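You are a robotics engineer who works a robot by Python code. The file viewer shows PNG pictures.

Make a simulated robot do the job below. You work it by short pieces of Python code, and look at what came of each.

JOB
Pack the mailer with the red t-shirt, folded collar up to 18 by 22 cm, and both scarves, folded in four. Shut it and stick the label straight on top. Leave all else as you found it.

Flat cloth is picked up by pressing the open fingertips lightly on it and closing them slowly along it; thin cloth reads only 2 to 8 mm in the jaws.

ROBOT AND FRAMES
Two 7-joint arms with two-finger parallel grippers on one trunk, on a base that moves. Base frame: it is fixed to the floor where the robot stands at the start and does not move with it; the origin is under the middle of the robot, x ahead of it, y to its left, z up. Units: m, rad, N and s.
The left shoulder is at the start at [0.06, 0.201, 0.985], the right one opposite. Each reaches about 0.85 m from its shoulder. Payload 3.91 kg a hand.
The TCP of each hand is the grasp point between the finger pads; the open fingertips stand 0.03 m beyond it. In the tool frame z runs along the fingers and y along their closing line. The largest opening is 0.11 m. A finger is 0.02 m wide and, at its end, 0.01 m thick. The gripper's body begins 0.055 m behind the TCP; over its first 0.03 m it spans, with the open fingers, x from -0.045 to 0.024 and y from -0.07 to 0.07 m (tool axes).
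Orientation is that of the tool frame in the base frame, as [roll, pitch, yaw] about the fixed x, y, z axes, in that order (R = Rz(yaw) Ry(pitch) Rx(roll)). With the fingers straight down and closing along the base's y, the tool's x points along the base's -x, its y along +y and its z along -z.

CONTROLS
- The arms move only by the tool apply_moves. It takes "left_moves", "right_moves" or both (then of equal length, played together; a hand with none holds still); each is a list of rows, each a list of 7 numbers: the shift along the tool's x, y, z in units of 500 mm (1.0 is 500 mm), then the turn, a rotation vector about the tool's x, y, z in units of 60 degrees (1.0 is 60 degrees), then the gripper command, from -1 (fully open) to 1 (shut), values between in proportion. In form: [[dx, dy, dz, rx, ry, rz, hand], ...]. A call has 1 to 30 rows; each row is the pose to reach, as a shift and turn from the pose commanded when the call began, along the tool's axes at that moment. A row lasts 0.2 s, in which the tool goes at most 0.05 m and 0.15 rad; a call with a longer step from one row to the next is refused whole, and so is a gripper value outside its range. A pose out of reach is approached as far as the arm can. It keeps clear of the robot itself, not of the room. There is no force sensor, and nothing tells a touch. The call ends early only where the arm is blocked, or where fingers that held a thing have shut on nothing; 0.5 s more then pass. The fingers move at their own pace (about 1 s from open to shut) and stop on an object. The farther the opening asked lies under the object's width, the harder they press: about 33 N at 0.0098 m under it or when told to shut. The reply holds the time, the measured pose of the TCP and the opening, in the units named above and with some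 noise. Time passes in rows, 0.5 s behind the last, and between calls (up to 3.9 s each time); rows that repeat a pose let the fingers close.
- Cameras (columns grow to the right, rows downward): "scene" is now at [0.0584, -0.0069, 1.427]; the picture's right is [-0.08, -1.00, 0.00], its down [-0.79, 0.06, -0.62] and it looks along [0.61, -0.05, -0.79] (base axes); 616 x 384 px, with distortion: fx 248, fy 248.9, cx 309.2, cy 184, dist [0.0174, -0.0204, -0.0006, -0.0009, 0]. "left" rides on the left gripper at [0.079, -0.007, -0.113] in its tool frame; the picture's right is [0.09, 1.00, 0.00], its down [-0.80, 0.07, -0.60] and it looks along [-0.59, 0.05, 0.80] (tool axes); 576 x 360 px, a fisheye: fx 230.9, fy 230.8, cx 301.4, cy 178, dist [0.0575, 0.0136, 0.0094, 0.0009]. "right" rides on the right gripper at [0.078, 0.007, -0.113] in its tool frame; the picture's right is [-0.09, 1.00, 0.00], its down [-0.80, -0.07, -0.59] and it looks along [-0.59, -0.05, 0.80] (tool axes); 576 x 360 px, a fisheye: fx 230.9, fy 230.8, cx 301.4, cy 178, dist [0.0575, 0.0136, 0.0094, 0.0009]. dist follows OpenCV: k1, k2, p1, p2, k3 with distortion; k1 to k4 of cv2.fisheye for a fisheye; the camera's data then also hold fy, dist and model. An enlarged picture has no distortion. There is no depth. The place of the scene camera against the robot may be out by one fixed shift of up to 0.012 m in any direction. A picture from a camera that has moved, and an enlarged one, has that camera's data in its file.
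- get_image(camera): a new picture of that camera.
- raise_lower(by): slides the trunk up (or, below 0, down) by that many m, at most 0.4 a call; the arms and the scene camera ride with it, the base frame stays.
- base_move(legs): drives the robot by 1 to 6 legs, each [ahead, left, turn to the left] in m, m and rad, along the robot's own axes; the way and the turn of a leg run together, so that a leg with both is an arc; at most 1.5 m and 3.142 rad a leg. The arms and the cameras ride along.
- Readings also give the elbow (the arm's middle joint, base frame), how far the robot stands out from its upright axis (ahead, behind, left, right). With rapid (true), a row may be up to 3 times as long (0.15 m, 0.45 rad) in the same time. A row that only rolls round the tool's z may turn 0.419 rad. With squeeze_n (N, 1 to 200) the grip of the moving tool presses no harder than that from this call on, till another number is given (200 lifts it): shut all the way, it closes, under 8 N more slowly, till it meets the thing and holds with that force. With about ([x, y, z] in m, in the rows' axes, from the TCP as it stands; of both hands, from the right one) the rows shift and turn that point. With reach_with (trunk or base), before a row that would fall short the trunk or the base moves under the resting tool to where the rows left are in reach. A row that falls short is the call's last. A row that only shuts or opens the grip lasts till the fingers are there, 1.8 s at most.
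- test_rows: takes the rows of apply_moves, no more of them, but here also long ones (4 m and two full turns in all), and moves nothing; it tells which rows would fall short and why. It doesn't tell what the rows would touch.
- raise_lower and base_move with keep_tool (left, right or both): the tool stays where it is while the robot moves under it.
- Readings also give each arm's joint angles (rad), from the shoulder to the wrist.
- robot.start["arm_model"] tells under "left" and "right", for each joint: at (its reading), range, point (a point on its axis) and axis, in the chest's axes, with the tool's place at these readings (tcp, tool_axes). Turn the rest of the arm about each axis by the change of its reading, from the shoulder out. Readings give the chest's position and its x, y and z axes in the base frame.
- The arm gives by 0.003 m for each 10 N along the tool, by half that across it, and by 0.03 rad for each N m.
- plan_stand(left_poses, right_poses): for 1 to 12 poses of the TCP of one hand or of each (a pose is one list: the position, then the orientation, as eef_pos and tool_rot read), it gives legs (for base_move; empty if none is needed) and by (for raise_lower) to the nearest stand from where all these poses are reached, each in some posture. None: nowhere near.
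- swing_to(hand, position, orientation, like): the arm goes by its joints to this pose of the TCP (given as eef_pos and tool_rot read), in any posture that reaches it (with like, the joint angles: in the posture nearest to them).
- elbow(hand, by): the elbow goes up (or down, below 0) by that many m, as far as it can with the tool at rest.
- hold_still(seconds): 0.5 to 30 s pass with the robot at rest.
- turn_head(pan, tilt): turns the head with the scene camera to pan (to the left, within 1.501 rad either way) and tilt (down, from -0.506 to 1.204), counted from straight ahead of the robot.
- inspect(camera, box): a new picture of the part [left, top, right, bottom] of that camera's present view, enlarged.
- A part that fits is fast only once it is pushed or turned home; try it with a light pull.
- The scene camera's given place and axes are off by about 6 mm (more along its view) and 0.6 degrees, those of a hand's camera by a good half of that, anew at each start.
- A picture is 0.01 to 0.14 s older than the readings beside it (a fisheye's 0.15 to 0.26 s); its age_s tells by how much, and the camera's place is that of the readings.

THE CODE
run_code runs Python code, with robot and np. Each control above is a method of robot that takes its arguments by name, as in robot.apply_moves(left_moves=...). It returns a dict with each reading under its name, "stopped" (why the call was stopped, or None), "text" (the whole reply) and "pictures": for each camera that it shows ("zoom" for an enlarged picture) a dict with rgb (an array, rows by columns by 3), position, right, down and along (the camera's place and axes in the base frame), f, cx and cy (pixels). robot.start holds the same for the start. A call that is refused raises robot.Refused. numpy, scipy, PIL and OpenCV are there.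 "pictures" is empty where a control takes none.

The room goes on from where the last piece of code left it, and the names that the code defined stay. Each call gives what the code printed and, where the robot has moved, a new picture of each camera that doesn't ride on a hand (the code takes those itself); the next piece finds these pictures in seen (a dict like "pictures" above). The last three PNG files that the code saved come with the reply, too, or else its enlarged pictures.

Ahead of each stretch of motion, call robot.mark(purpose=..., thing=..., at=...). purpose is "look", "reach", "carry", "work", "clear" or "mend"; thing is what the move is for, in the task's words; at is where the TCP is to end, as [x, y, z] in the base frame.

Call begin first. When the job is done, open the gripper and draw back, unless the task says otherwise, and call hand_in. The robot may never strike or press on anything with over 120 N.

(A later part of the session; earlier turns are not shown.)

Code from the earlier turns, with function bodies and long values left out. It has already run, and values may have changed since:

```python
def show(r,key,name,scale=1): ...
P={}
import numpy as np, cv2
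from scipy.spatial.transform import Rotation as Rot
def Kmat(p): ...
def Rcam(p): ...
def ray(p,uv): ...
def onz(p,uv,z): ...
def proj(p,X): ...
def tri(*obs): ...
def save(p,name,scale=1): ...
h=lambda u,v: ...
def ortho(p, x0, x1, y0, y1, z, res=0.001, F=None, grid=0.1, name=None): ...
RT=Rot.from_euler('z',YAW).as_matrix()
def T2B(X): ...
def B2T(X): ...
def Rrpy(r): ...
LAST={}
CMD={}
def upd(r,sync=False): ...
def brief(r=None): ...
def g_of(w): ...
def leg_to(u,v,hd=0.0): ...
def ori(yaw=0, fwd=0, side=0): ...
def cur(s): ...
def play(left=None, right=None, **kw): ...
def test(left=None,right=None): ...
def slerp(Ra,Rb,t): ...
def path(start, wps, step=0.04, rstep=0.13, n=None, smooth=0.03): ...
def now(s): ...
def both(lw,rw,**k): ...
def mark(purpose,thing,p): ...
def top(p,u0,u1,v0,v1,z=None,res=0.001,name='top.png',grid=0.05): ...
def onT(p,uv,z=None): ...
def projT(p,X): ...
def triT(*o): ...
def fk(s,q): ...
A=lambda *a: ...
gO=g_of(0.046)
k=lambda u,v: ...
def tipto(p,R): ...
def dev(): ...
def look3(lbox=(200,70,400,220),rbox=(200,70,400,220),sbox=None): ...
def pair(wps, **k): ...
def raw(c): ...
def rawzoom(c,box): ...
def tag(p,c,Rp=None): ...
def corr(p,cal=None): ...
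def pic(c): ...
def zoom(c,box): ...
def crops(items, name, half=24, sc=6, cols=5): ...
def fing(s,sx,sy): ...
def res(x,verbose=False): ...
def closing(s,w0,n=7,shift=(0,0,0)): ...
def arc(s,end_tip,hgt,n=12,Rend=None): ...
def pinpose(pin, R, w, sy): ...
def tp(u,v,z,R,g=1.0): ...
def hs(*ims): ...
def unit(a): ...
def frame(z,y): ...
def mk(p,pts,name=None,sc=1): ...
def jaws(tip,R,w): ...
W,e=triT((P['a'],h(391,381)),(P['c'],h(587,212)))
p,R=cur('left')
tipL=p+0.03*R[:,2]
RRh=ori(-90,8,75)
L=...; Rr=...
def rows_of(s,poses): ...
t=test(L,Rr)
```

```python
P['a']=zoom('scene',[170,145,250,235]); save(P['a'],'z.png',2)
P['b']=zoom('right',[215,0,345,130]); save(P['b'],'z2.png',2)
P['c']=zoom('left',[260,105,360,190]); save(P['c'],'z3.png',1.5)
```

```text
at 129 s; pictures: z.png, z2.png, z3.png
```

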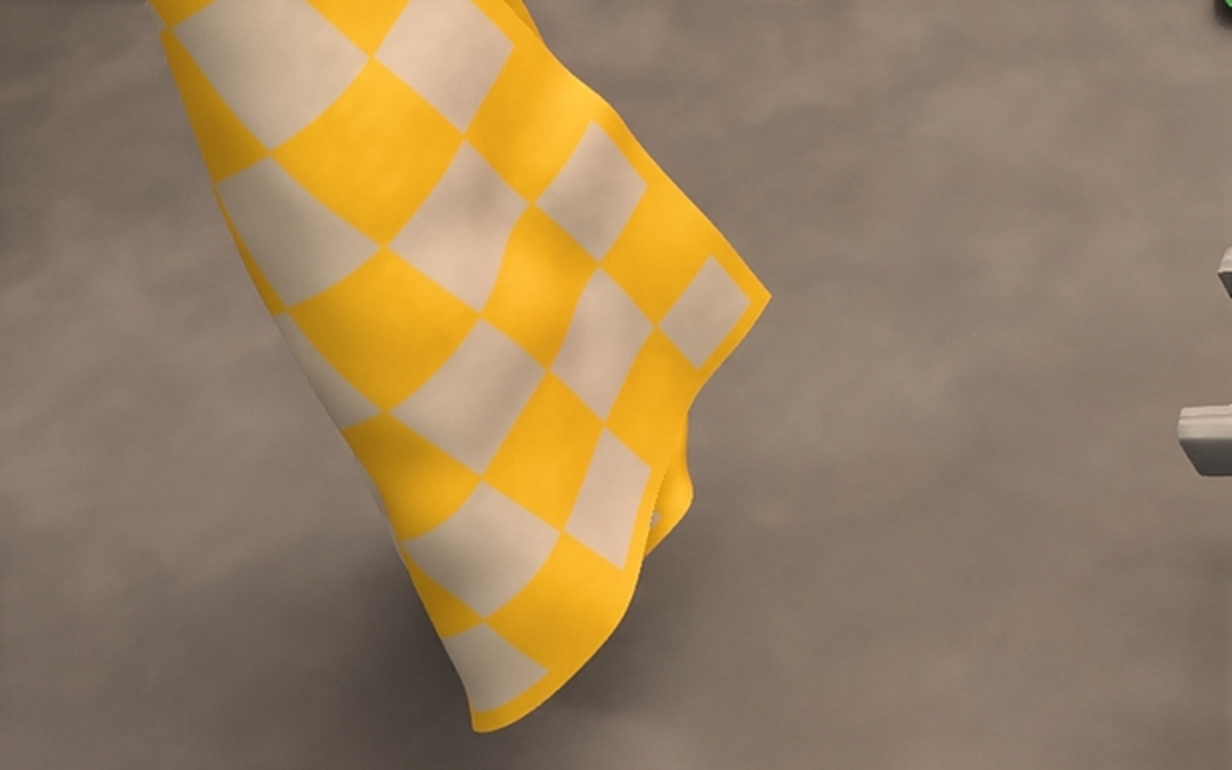

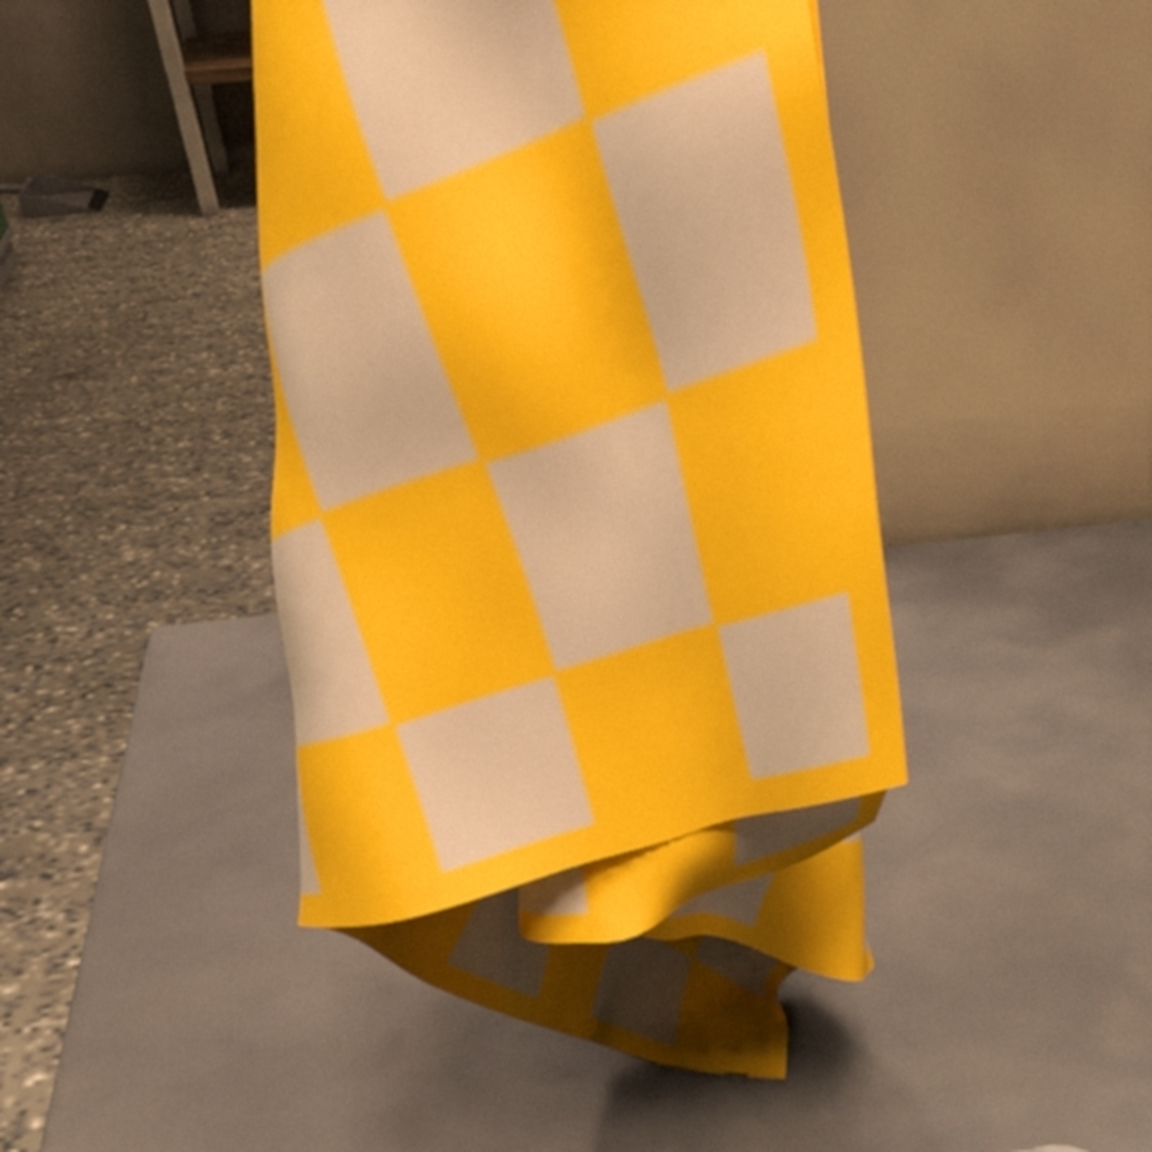

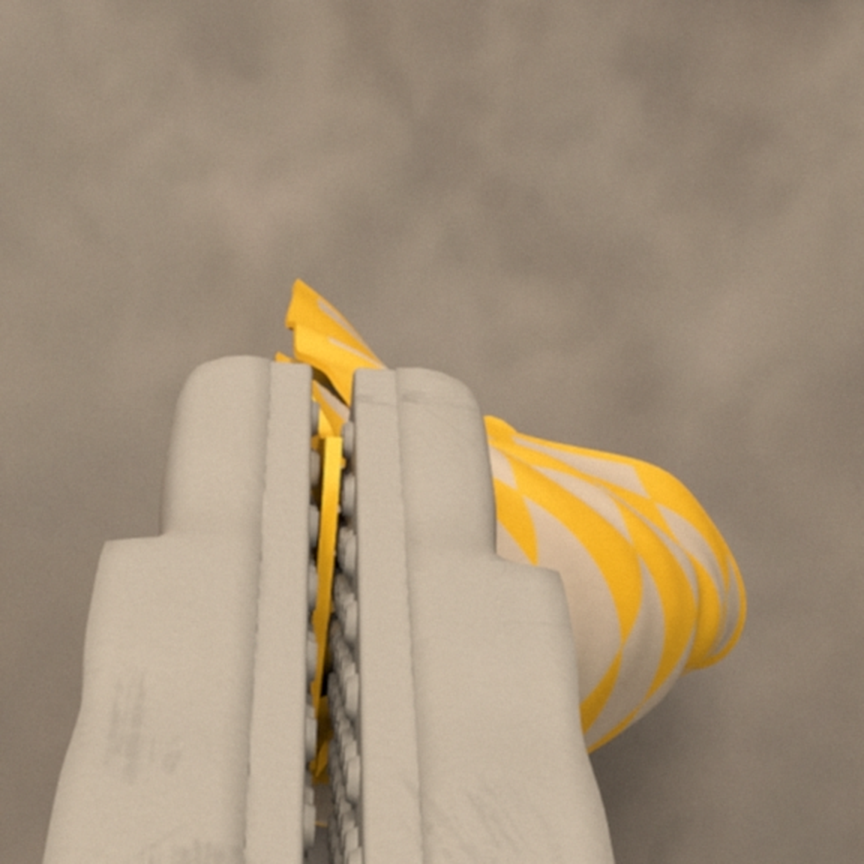

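```python
a,b,c=P['a'],P['b'],P['c']
pts={}
for nm,pa,pb in (('tip',(772,295),(907,783)),('sq0',(750,303),(869,754)),('up',(712,257),(849,592)),('along',(698,369),(753,779)),('x11',(657,327),(716,625)),('x21',(599,266),(667,396)),('x12',(604,424),(555,672)),('up2',(646,186),(816,339))):
    pts[nm],e=triT((a,h(*pa)),(b,h(*pb))); print(nm,pts[nm],e)
print('tip w/ left',triT((a,h(772,295)),(b,h(907,783)),(c,(298/1.5,279/1.5))))
print('inner fold',triT((a,h(692,497)),(b,h(525,935))))
Q=np.array([pts[k_] for k_ in('tip','sq0','up','along','x11')]); print('normal',np.linalg.svd(Q-Q.mean(0))[2][2])
p,R=cur('left'); print(np.linalg.norm(p+0.03*R[:,2]-pts['tip']))
```

```text
tip [0.5377 0.2656 0.9328] [0.0004, 0.0004]
sq0 [0.5318 0.2702 0.9363] [0.0002, 0.0002]
up [0.5288 0.2743 0.9611] [0.0002, 0.0002]
along [0.5131 0.2842 0.9274] [0.0004, 0.0004]
x11 [0.5085 0.2879 0.9531] [0.0002, 0.0002]
x21 [0.5036 0.2932 0.9855] [0.0, 0.0]
x12 [0.4801 0.2989 0.9439] [0.0002, 0.0002]
up2 [0.5258 0.2831 0.9938] [0.0002, 0.0002]
tip w/ left (array([0.5376, 0.2647, 0.9334]), [0.0008, 0.0005, 0.0009])
inner fold (array([0.4711, 0.2783, 0.9112]), [0.0064, 0.0064])
normal [ 0.5922  0.8049 -0.0388]
0.2930155220224683
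at 129 s; pictures: none, as the robot has not moved
```

```python
for pb in((875,825),(872,970),(640,935),(862,840)): print(pb,triT((a,h(692,497)),(b,h(*pb))))
az=np.radians(122); zf=A(np.cos(az)*0.96,np.sin(az)*0.96,-0.27)
RW=frame(zf,[np.sin(az),-np.cos(az),0]); print(RW)
tW=A(0.5377,0.2650,0.9335)+0.023*A(-0.80,0.59,0)+A(0,0,0.004); g36=g_of(0.036)
Rr=path(now('right'),[(tipto(tW-0.10*RW[:,2],RW),RW,g36),(tipto(tW-0.045*RW[:,2],RW),RW,g36)],step=0.03,smooth=0.015)
t=test(None,Rr+[(tipto(tW,RW),RW,g36)])
if 'every row' in t['text']:
    mark('reach','yellow scarf',tipto(tW,RW)); play(None,Rr); brief()
    p=zoom('right',[220,20,380,180]); mk(p,jaws(tW,RW,0.036),'z.png',2)
    p=zoom('scene',[190,145,270,215]); mk(p,jaws(tW,RW,0.036),'z2.png',1.5)
```

```text
(875, 825) (array([0.5234, 0.3043, 0.8871]), [0.0234, 0.0234])
(872, 970) (array([0.5342, 0.3158, 0.8525]), [0.0123, 0.0123])
(640, 935) (array([0.4892, 0.2897, 0.8954]), [0.0001, 0.0001])
(862, 840) (array([0.5223, 0.3047, 0.8851]), [0.0214, 0.0214])
[[-0.1435  0.848  -0.5101]
 [ 0.2296  0.5299  0.8164]
 [ 0.9627 -0.     -0.2707]]
every row is in reach
t 131.6 stopped None
left T [0.4952 0.3248 1.2459] w 0.002 z [ 0.14 -0.5  -0.86] y [-0.99 -0.07 -0.12] elb [0.19 0.36 1.3 ] q [-0.07  0.2  -0.15  0.91  0.22  1.9   1.59]
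right T [0.5579 0.2161 0.9575] w 0.0361 z [-0.51  0.82 -0.27] y [ 0.85  0.53 -0.  ] elb [ 0.42 -0.12  1.12] q [-0.24  1.2   0.26  0.95  0.73  1.41  1.24]
base T [0.0587 0.0486] head 0.003 chest z 0.9843
at 132 s; pictures: scene, z.png, z2.png
```

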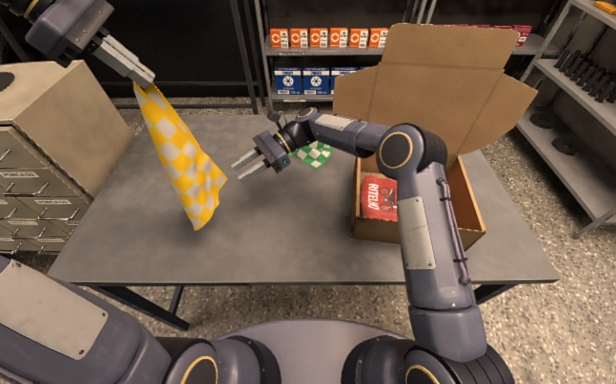

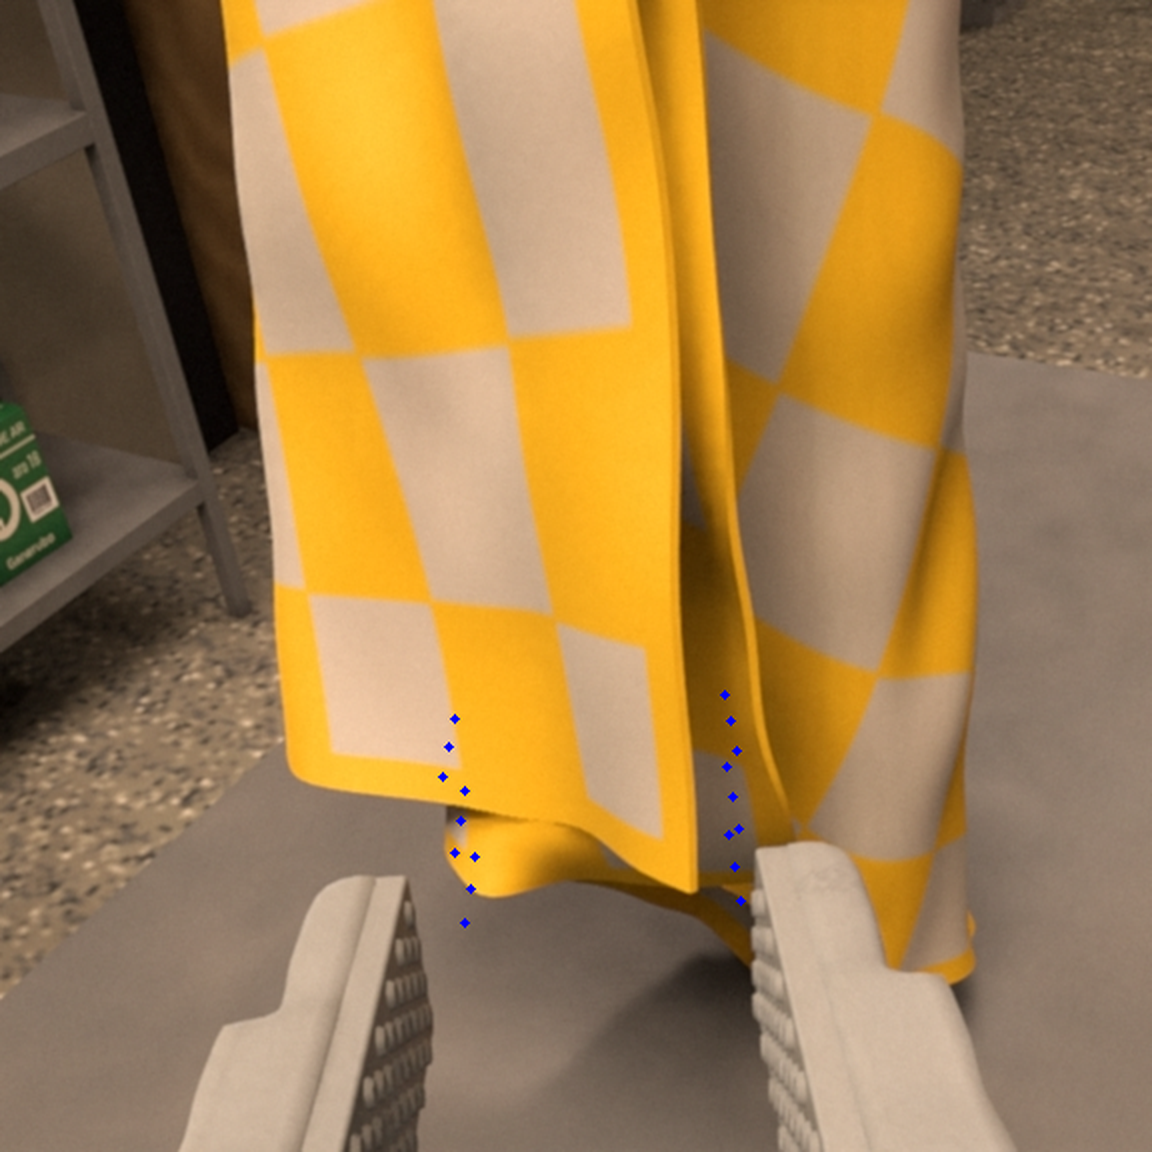

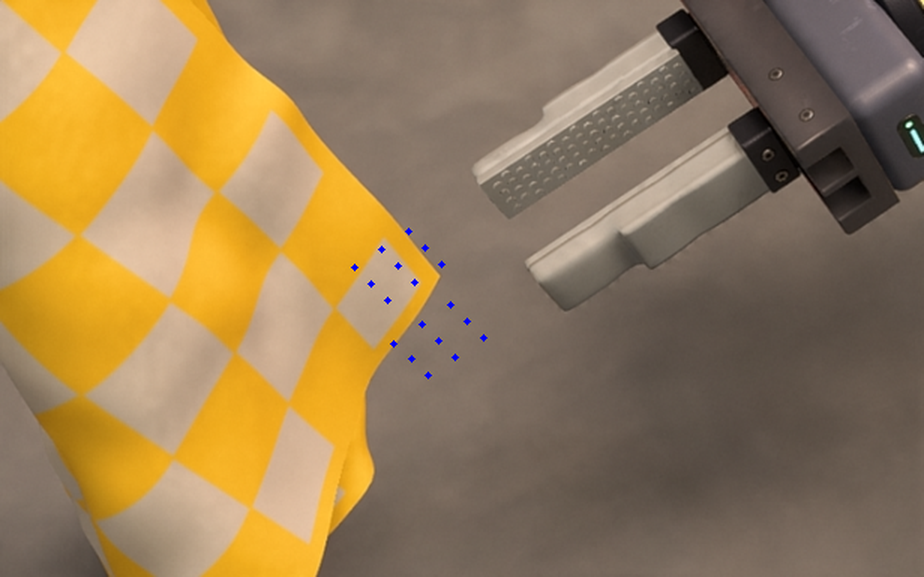

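```python
P['z']=zoom('scene',[290,10,560,260]); save(P['z'],'z.png',2)
P['l']=pic('left'); save(P['l'],'z2.png',2)
print(fk('right',LAST['right_joint angles'])[2])
print(fk('right',[0.13,0.6,0.38,2.03,1.38,0.7,0.6])[2])
```

```text
[[ 0.1188 -0.0955  0.8335]
 [ 0.1189 -0.1506  0.9847]
 [ 0.2107 -0.1422  1.0269]
 [ 0.425  -0.1228  1.1254]
 [ 0.5005 -0.0679  1.09  ]
 [ 0.6609  0.0488  1.0149]
 [ 0.6253  0.1061  0.9959]]
[[ 0.1188 -0.0955  0.8335]
 [ 0.1188 -0.1506  0.9846]
 [ 0.1757 -0.1862  1.0608]
 [ 0.3082 -0.2694  1.2382]
 [ 0.3557 -0.2153  1.1691]
 [ 0.4568 -0.1004  1.0223]
 [ 0.4669 -0.0335  1.0042]]
at 132 s; pictures: z.png, z2.png
```

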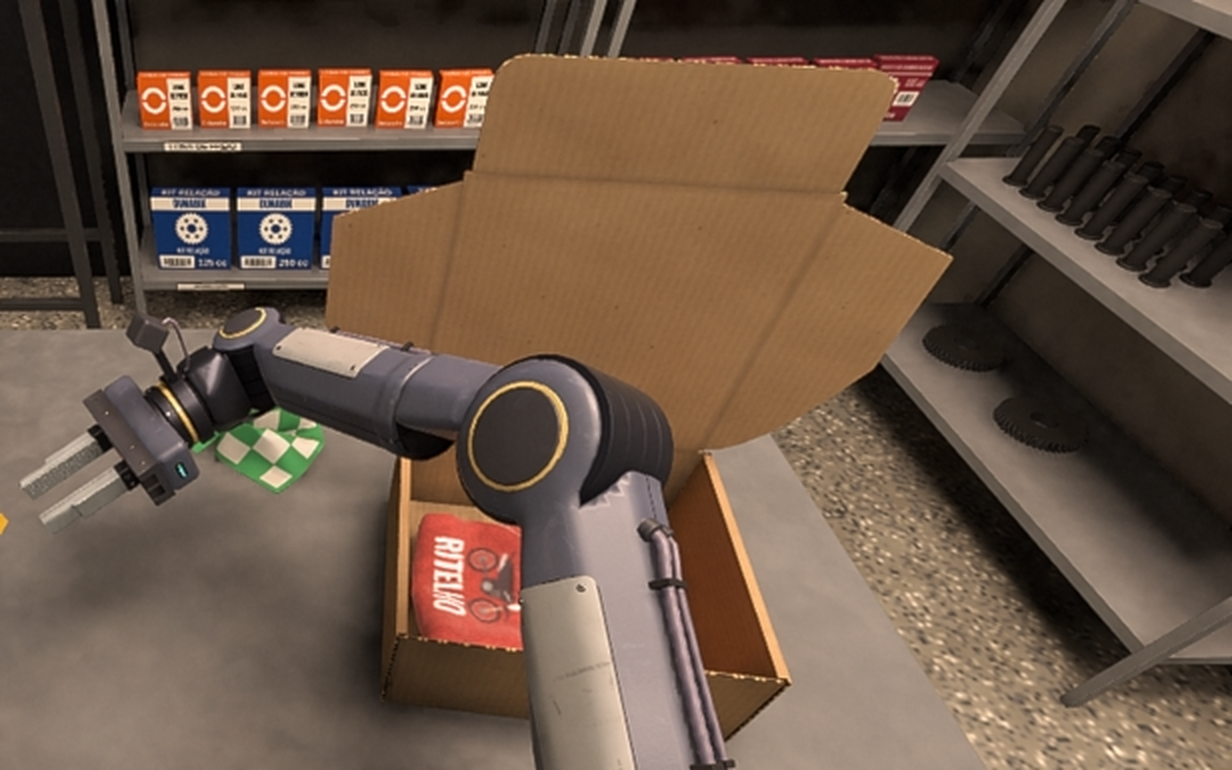

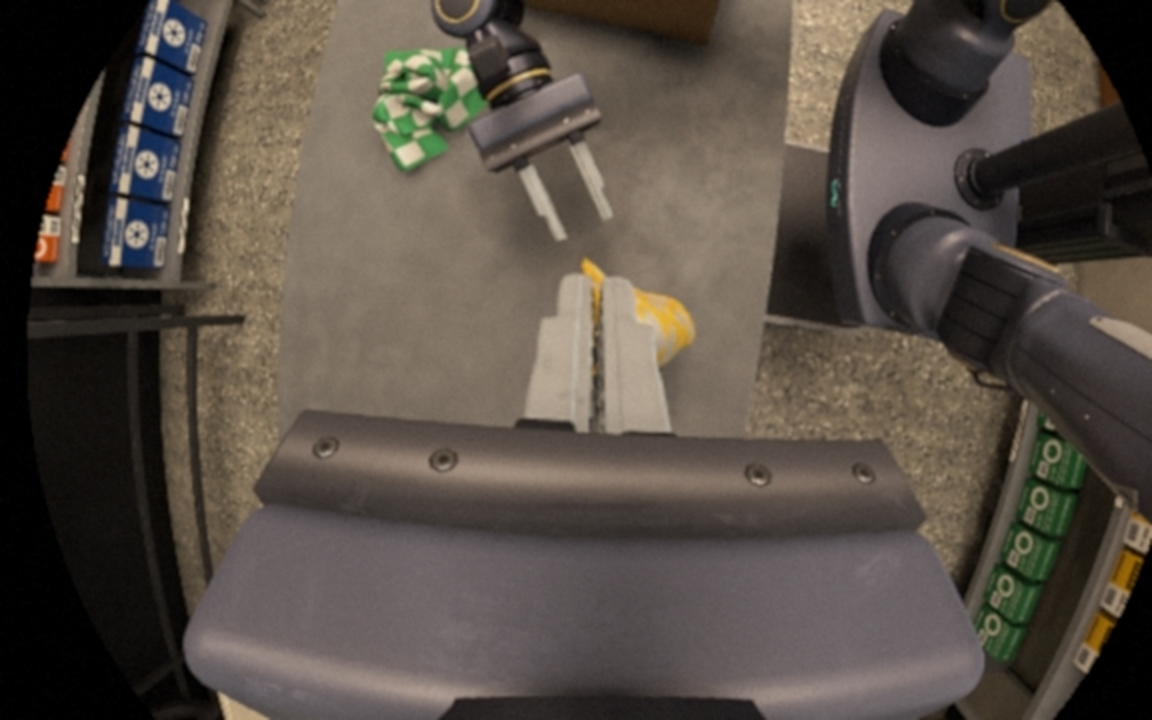

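```python
z=P['z']; print('rim',onT(z,[h(397,636),h(790,683),h(710,452)],0.908),'FL bottom',onT(z,h(384,696),0.80))
tW2=tW+0.003*RW[:,1]+A(0,0,0.001)
Rr=path(now('right'),[(tipto(tW2,RW),RW,g36)],step=0.016)
Rr+=[(Rr[-1][0],RW,1.0)]*2
play(None,Rr); brief()
save(zoom('right',[220,40,380,200]),'z.png',1.5)
save(zoom('scene',[130,70,330,260]),'z2.png',2)
```

```text
rim [[ 0.4385 -0.0603  0.908 ]
 [ 0.3943 -0.3577  0.908 ]
 [ 0.6495 -0.3953  0.908 ]] FL bottom [ 0.4417 -0.0639  0.8   ]
t 133.8 stopped None
left T [0.4952 0.3249 1.2459] w 0.002 z [ 0.14 -0.5  -0.86] y [-0.99 -0.07 -0.12] elb [0.19 0.36 1.3 ] q [-0.07  0.2  -0.15  0.91  0.22  1.9   1.59]
right T [0.5372 0.2551 0.9463] w 0.002 z [-0.51  0.82 -0.27] y [ 0.85  0.53 -0.  ] elb [ 0.42 -0.1   1.12] q [-0.3   1.23  0.27  0.98  0.74  1.32  1.23]
base T [0.0587 0.0486] head 0.003 chest z 0.9843
at 134 s; pictures: scene, z.png, z2.png
```

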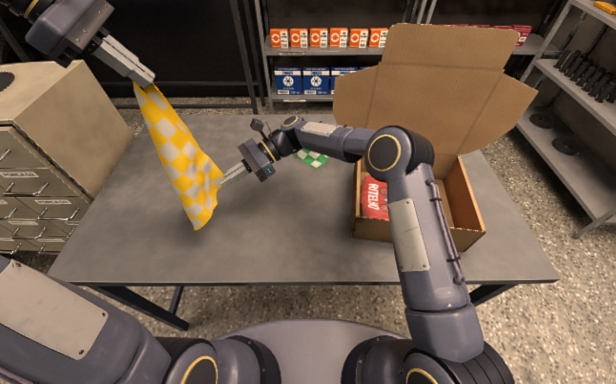

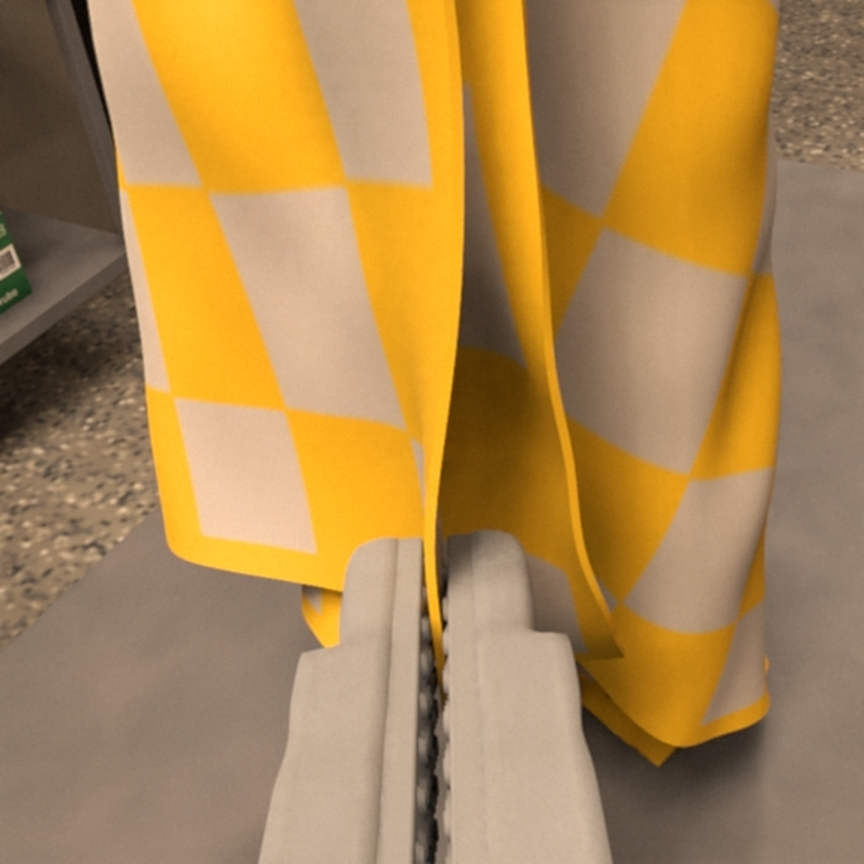

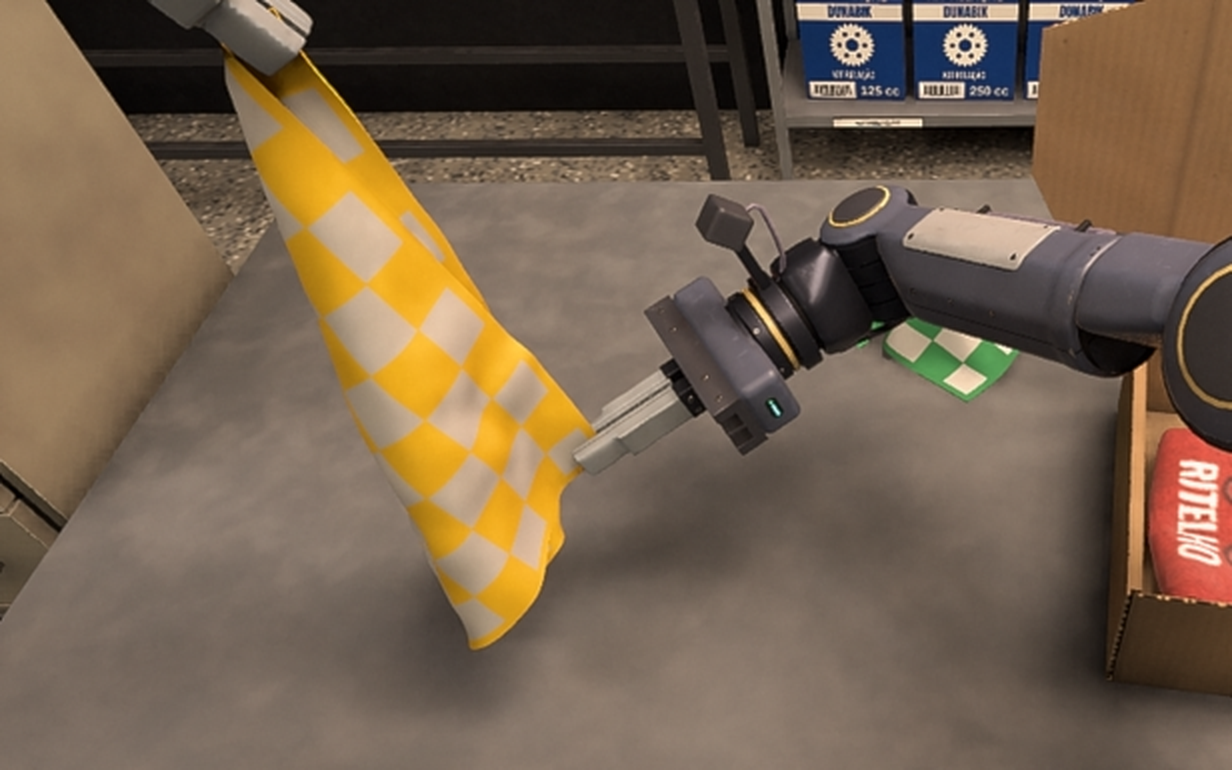

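```python
mark('work','yellow scarf',[0.42,0.12,1.19])
upd(robot.base_move(legs=[leg_to(0.055,0.16)]),True); brief()
RLs=ori(90,12,-55); RRs=ori(-90,10,5)
L,Rr=both([tp(0.46,0.42,1.20,ori(90,10,-42)),tp(0.42,0.41,1.16,RLs)],[tp(0.46,0.23,1.03,ori(-80,5,42)),tp(0.42,0.125,1.16,RRs)],step=0.03)
print(max(np.linalg.norm((a[0]+0.03*a[1][:,2])-(b[0]+0.03*b[1][:,2])) for a,b in zip(L,Rr)))
t=test(L,Rr)
```

```text
t 135.9 stopped None
left T [0.4922 0.4383 1.2457] w 0.002 z [ 0.14 -0.5  -0.86] y [-0.99 -0.07 -0.12] elb [0.18 0.47 1.3 ] q [-0.07  0.2  -0.15  0.91  0.22  1.9   1.59]
right T [0.5341 0.3679 0.9467] w 0.002 z [-0.51  0.82 -0.27] y [ 0.85  0.53 -0.  ] elb [0.42 0.01 1.12] q [-0.3   1.23  0.27  0.98  0.74  1.32  1.23]
base T [0.0585 0.1611] head -0.003 chest z 0.9843
0.285
every row is in reach
at 136 s; pictures: scene
```

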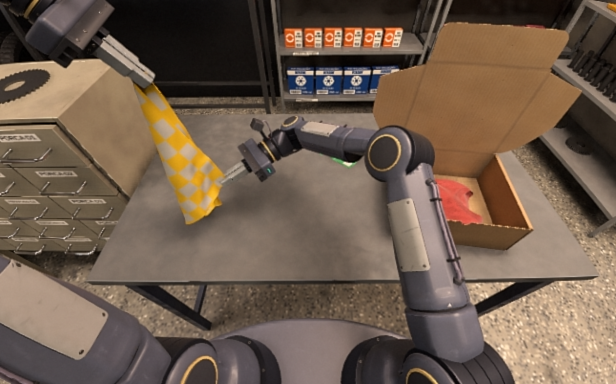

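```python
play(L,Rr); brief()
P['a']=zoom('scene',[110,70,390,270]); save(P['a'],'z.png',2)
save(np.vstack([pic('left')['rgb'],pic('right')['rgb']]),'lr.png',1.5)
```

```text
t 140.7 stopped None
left T [0.4141 0.432  1.1774] w 0.002 z [ 0.21 -0.8  -0.56] y [-0.98 -0.17 -0.12] elb [0.08 0.48 1.3 ] q [ 0.1  -0.1  -0.28  1.56  0.62  1.67  1.32]
right T [0.4137 0.1225 1.1908] w 0.002 z [ 0.17  0.08 -0.98] y [ 0.99 -0.02  0.17] elb [ 0.16 -0.1   1.31] q [-0.87  0.2  -0.08  1.36 -0.29  1.64  2.33]
base T [0.0584 0.1612] head -0.003 chest z 0.9843
at 141 s; pictures: scene, z.png, lr.png
```

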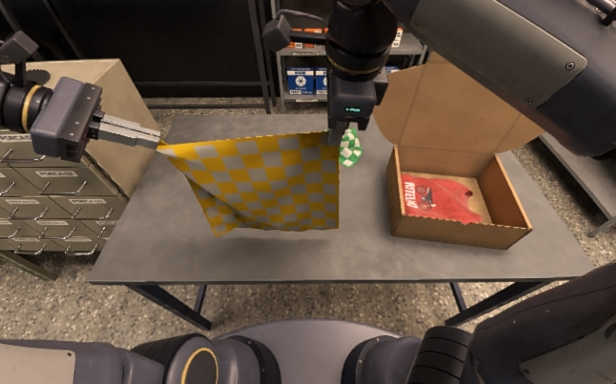

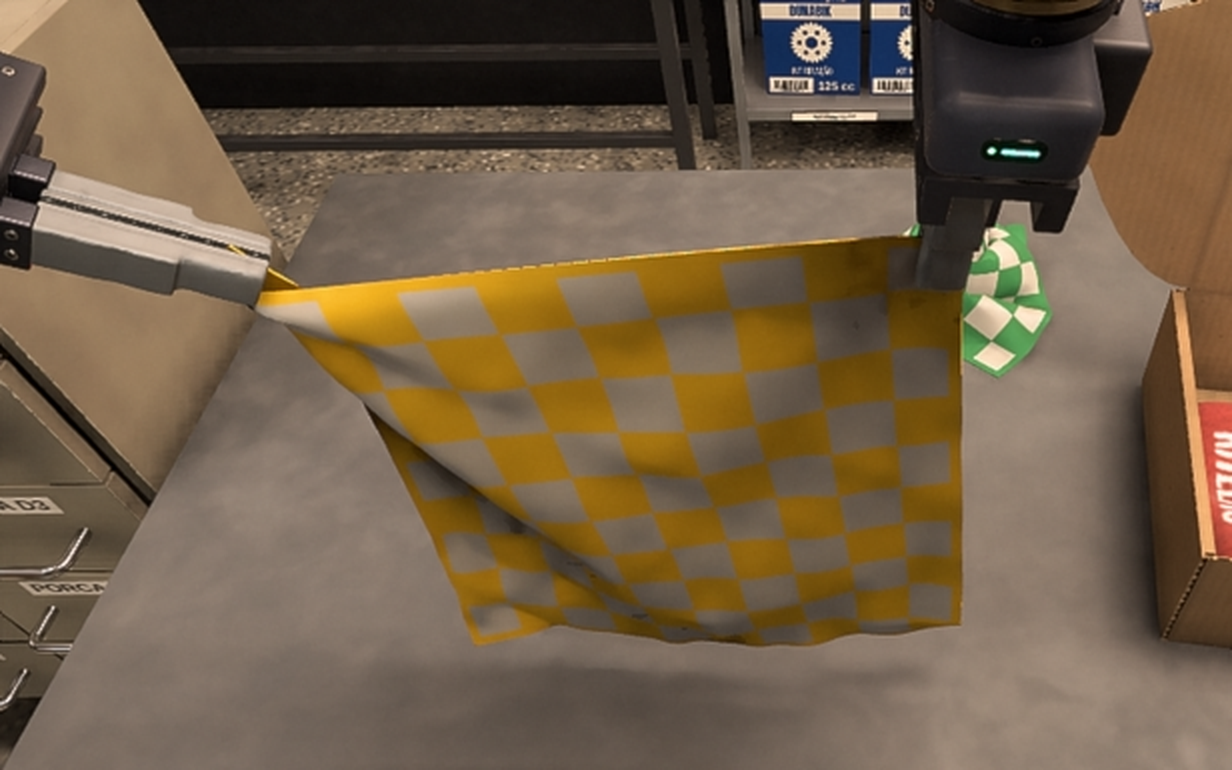

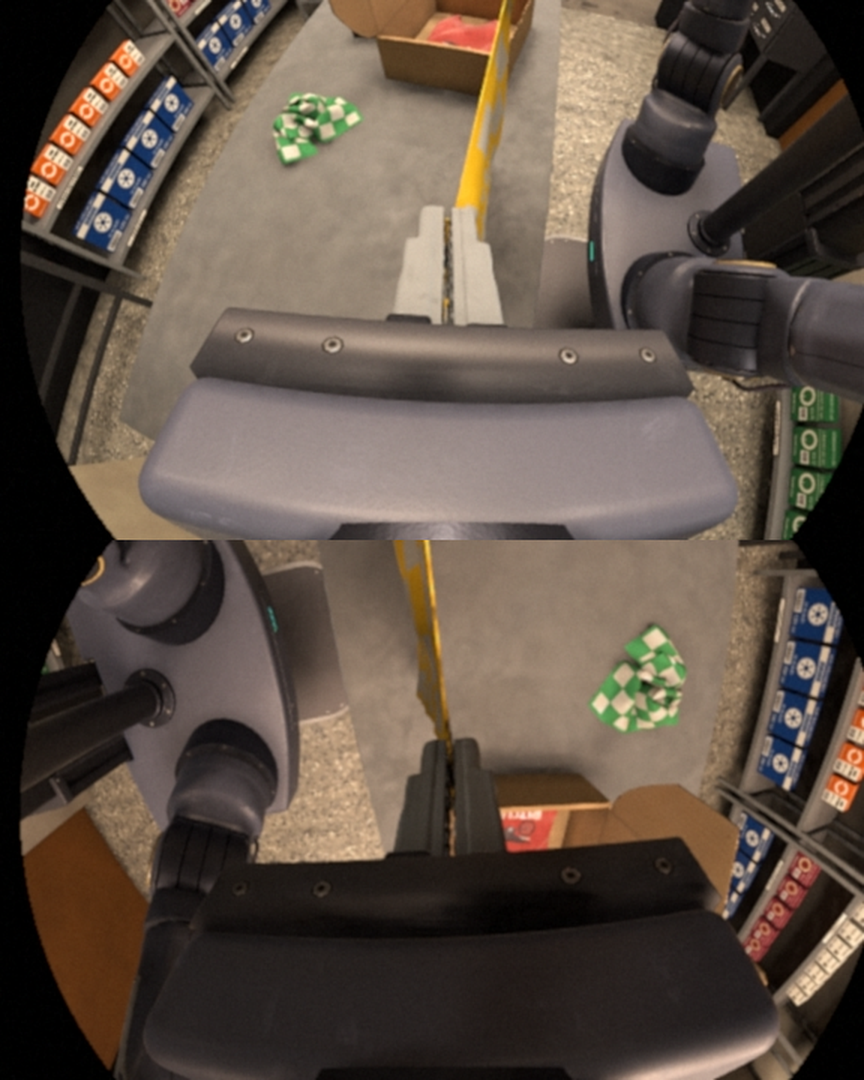

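```python
RLs=ori(158,8,0); RRs=ori(-90,6,0)
L,Rr=both([tp(0.40,0.405,1.15,ori(115,10,-25)),tp(0.385,0.405,1.14,RLs)],[tp(0.385,0.125,1.14,RRs)],step=0.03)
t=test(L+[tp(0.64,0.405,0.86,ori(158,0,0)),tp(0.55,0.405,0.93,ori(158,10,0)),tp(0.40,0.405,0.815,ori(158,15,0))],Rr+[tp(0.64,0.125,0.86,ori(-90,0,0)),tp(0.55,0.125,0.93,ori(-90,10,0)),tp(0.40,0.125,0.815,ori(-90,15,0))])
if 'every row' in t['text']:
    play(L,Rr); brief()
    P['a']=zoom('scene',[110,70,390,290]); save(P['a'],'z.png',2)
    save(np.vstack([pic('left')['rgb'],pic('right')['rgb']]),'lr.png',1.5)
```

```text
every row is in reach
t 146.4 stopped None
left T [0.3807 0.404  1.1696] w 0.002 z [ 0.14  0.   -0.99] y [-0.37 -0.93 -0.06] elb [0.06 0.47 1.3 ] q [ 0.1  -0.18  0.39  1.59 -0.31  1.67  2.99]
right T [0.381  0.124  1.1699] w 0.002 z [ 0.11 -0.   -0.99] y [ 0.99 -0.    0.11] elb [ 0.15 -0.1   1.31] q [-0.91  0.19 -0.05  1.45 -0.3   1.69  2.4 ]
base T [0.0584 0.1612] head -0.003 chest z 0.9843
at 147 s; pictures: scene, z.png, lr.png
```

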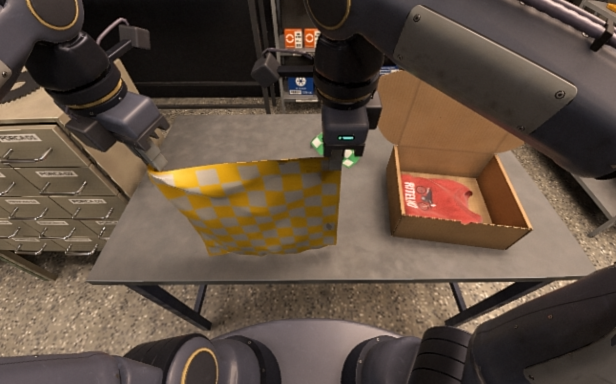

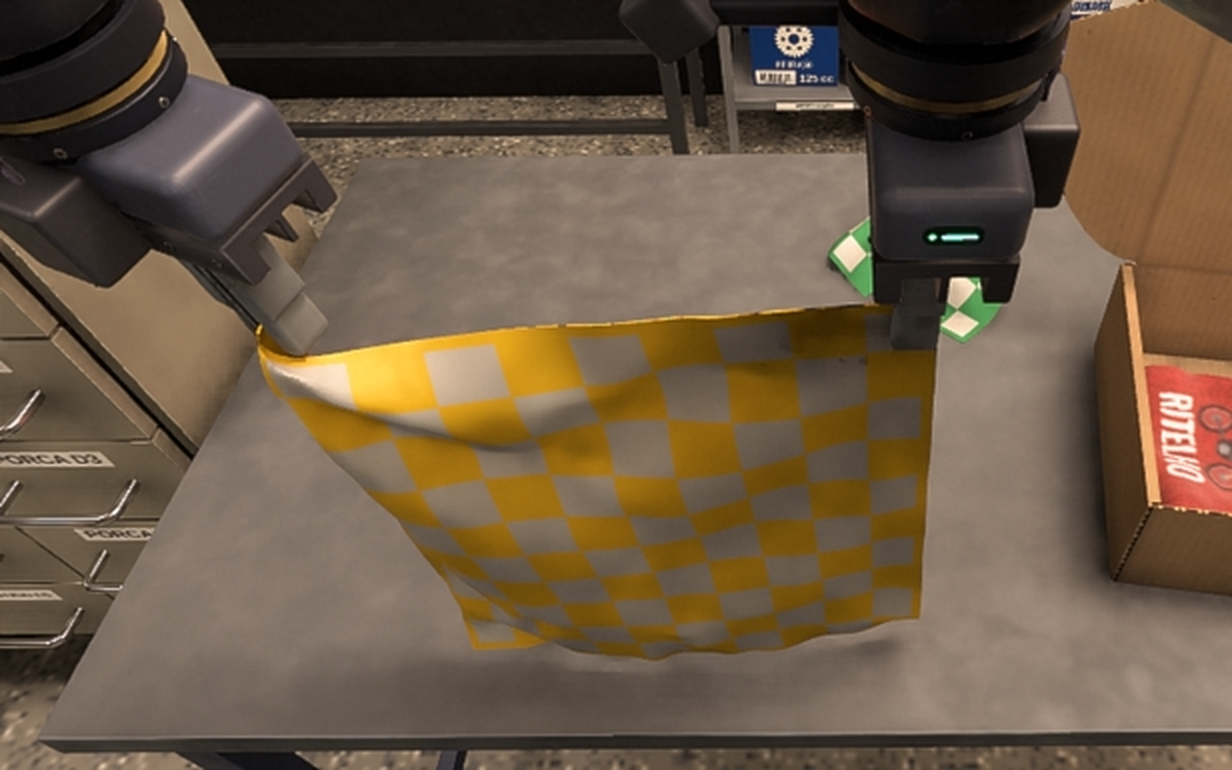

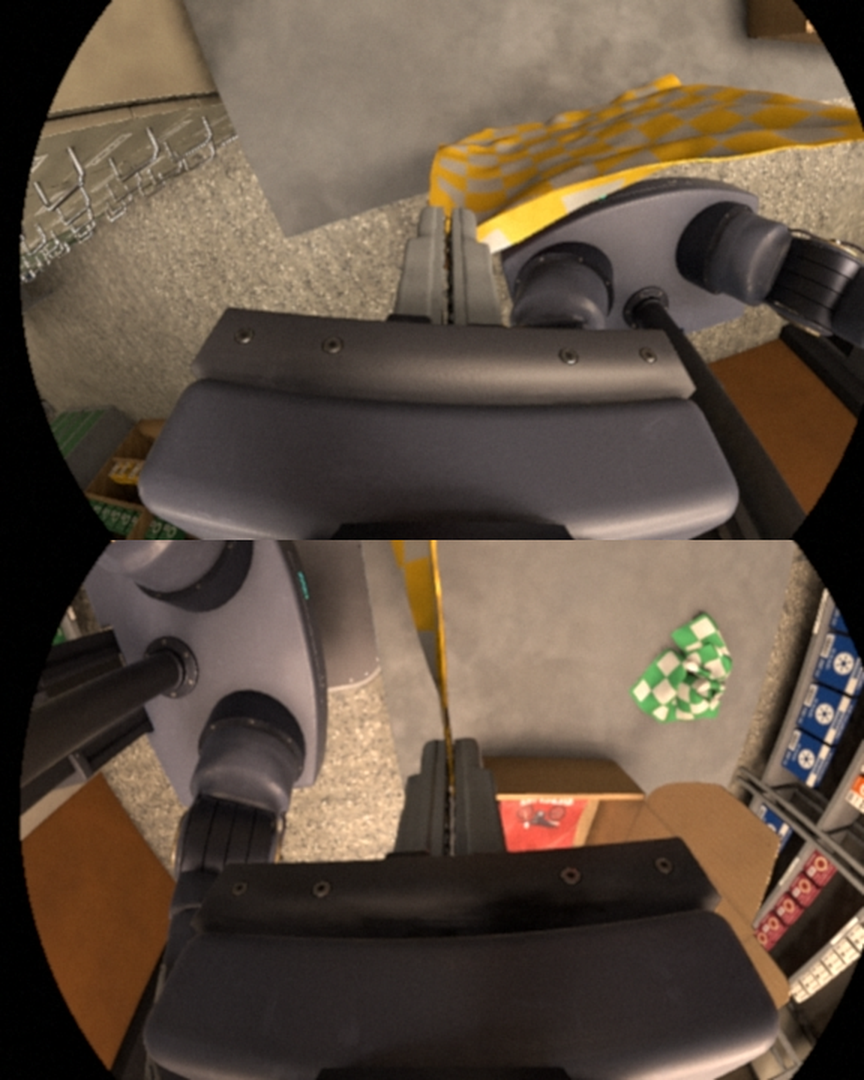

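```python
pl_=pic('left')
print(triT((P['a'],h(920,618)),(pl_,(678/1.5,76/1.5))),triT((P['a'],h(474,650)),(pl_,(440/1.5,147/1.5))))
def pr2(wps,vl,vr,yl,yr,**k):
    return both([tp(u,vl,z,ori(yl,f,0)) for u,z,f in wps],[tp(u,vr,z,ori(yr,f,0)) for u,z,f in wps],**k)
L,Rr=pr2([(0.385,1.112,6),(0.43,1.085,4),(0.55,0.985,0),(0.655,0.89,-4)],0.412,0.125,155,-90,step=0.025,smooth=0.015)
t=test(L,Rr)
if 'every row' in t['text']:
    mark('work','yellow scarf',L[-1][0]); play(L,Rr); brief()
    P['a']=zoom('scene',[160,120,380,270]); save(P['a'],'z.png',2)
    top(P['a'],0.34,0.74,0.04,0.50,z=0.801,res=0.0005,grid=0.02)
```

```text
(array([0.3958, 0.0944, 0.8271]), [0.0028, 0.0028]) (array([0.3796, 0.4314, 0.8058]), [0.0023, 0.0023])
every row is in reach
t 151.3 stopped None
left T [0.6566 0.4115 0.9204] w 0.002 z [-0.07 -0.   -1.  ] y [-0.42 -0.91  0.03] elb [0.37 0.47 1.19] q [ 0.11  0.84  0.24  1.   -0.53  1.44  2.89]
right T [0.6562 0.1243 0.92  ] w 0.002 z [-0.07  0.   -1.  ] y [ 1.    0.   -0.07] elb [0.38 0.01 1.18] q [-0.41  1.04 -0.15  0.85 -0.18  1.44  1.94]
base T [0.0584 0.1612] head -0.003 chest z 0.984
at 151 s; pictures: scene, z.png, top.png
```

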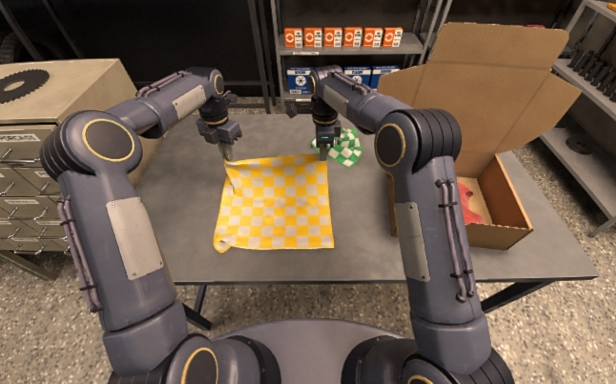

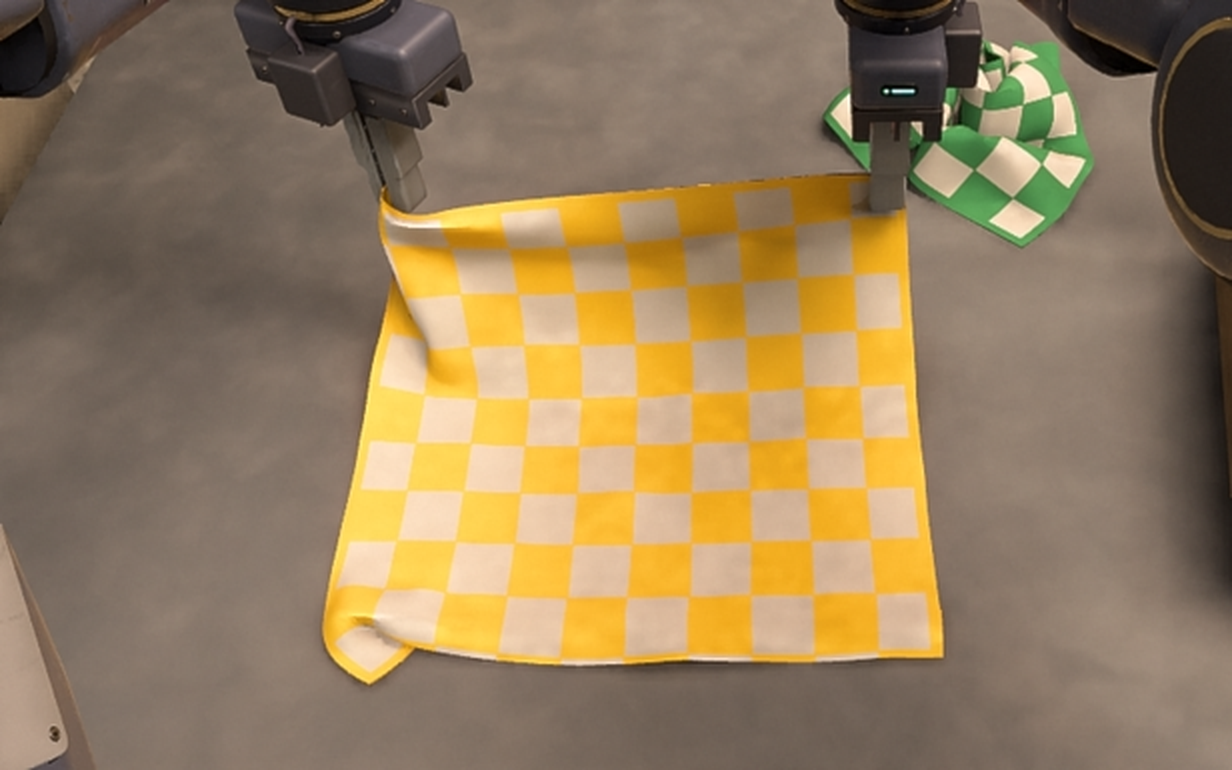

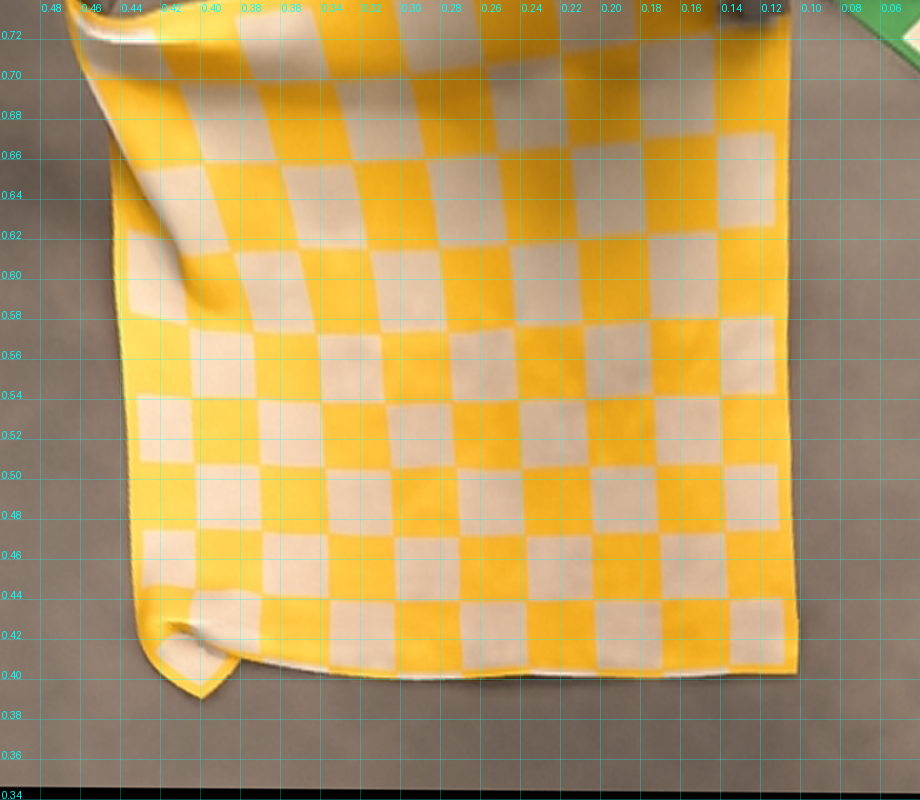

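```python
L,Rr=pr2([(0.53,1.03,2),(0.41,1.155,6),(0.30,1.145,4),(0.292,1.07,2),(0.36,1.06,2),(0.43,1.02,2),(0.51,0.96,0),(0.635,0.885,-4)],0.412,0.125,148,-90,step=0.03,smooth=0.015)
print(len(L)); t=test(L,Rr)
if 'every row' in t['text']:
    mark('mend','yellow scarf',L[-1][0]); play(L,Rr); brief()
    P['a']=zoom('scene',[160,130,380,285]); save(P['a'],'z.png',2)
    top(P['a'],0.32,0.72,0.04,0.50,z=0.801,res=0.0005,grid=0.02)
```

```text
32
every row is in reach
t 158.9 stopped None
left T [0.6376 0.4116 0.9148] w 0.002 z [-0.07 -0.   -1.  ] y [-0.53 -0.85  0.04] elb [0.35 0.47 1.2 ] q [ 0.11  0.78  0.22  1.12 -0.5   1.38  2.78]
right T [0.637  0.1245 0.9154] w 0.002 z [-0.07 -0.   -1.  ] y [ 1.    0.   -0.07] elb [0.37 0.01 1.2 ] q [-0.44  0.98 -0.18  0.97 -0.16  1.38  1.95]
base T [0.0585 0.1612] head -0.003 chest z 0.9838
at 159 s; pictures: scene, z.png, top.png
```

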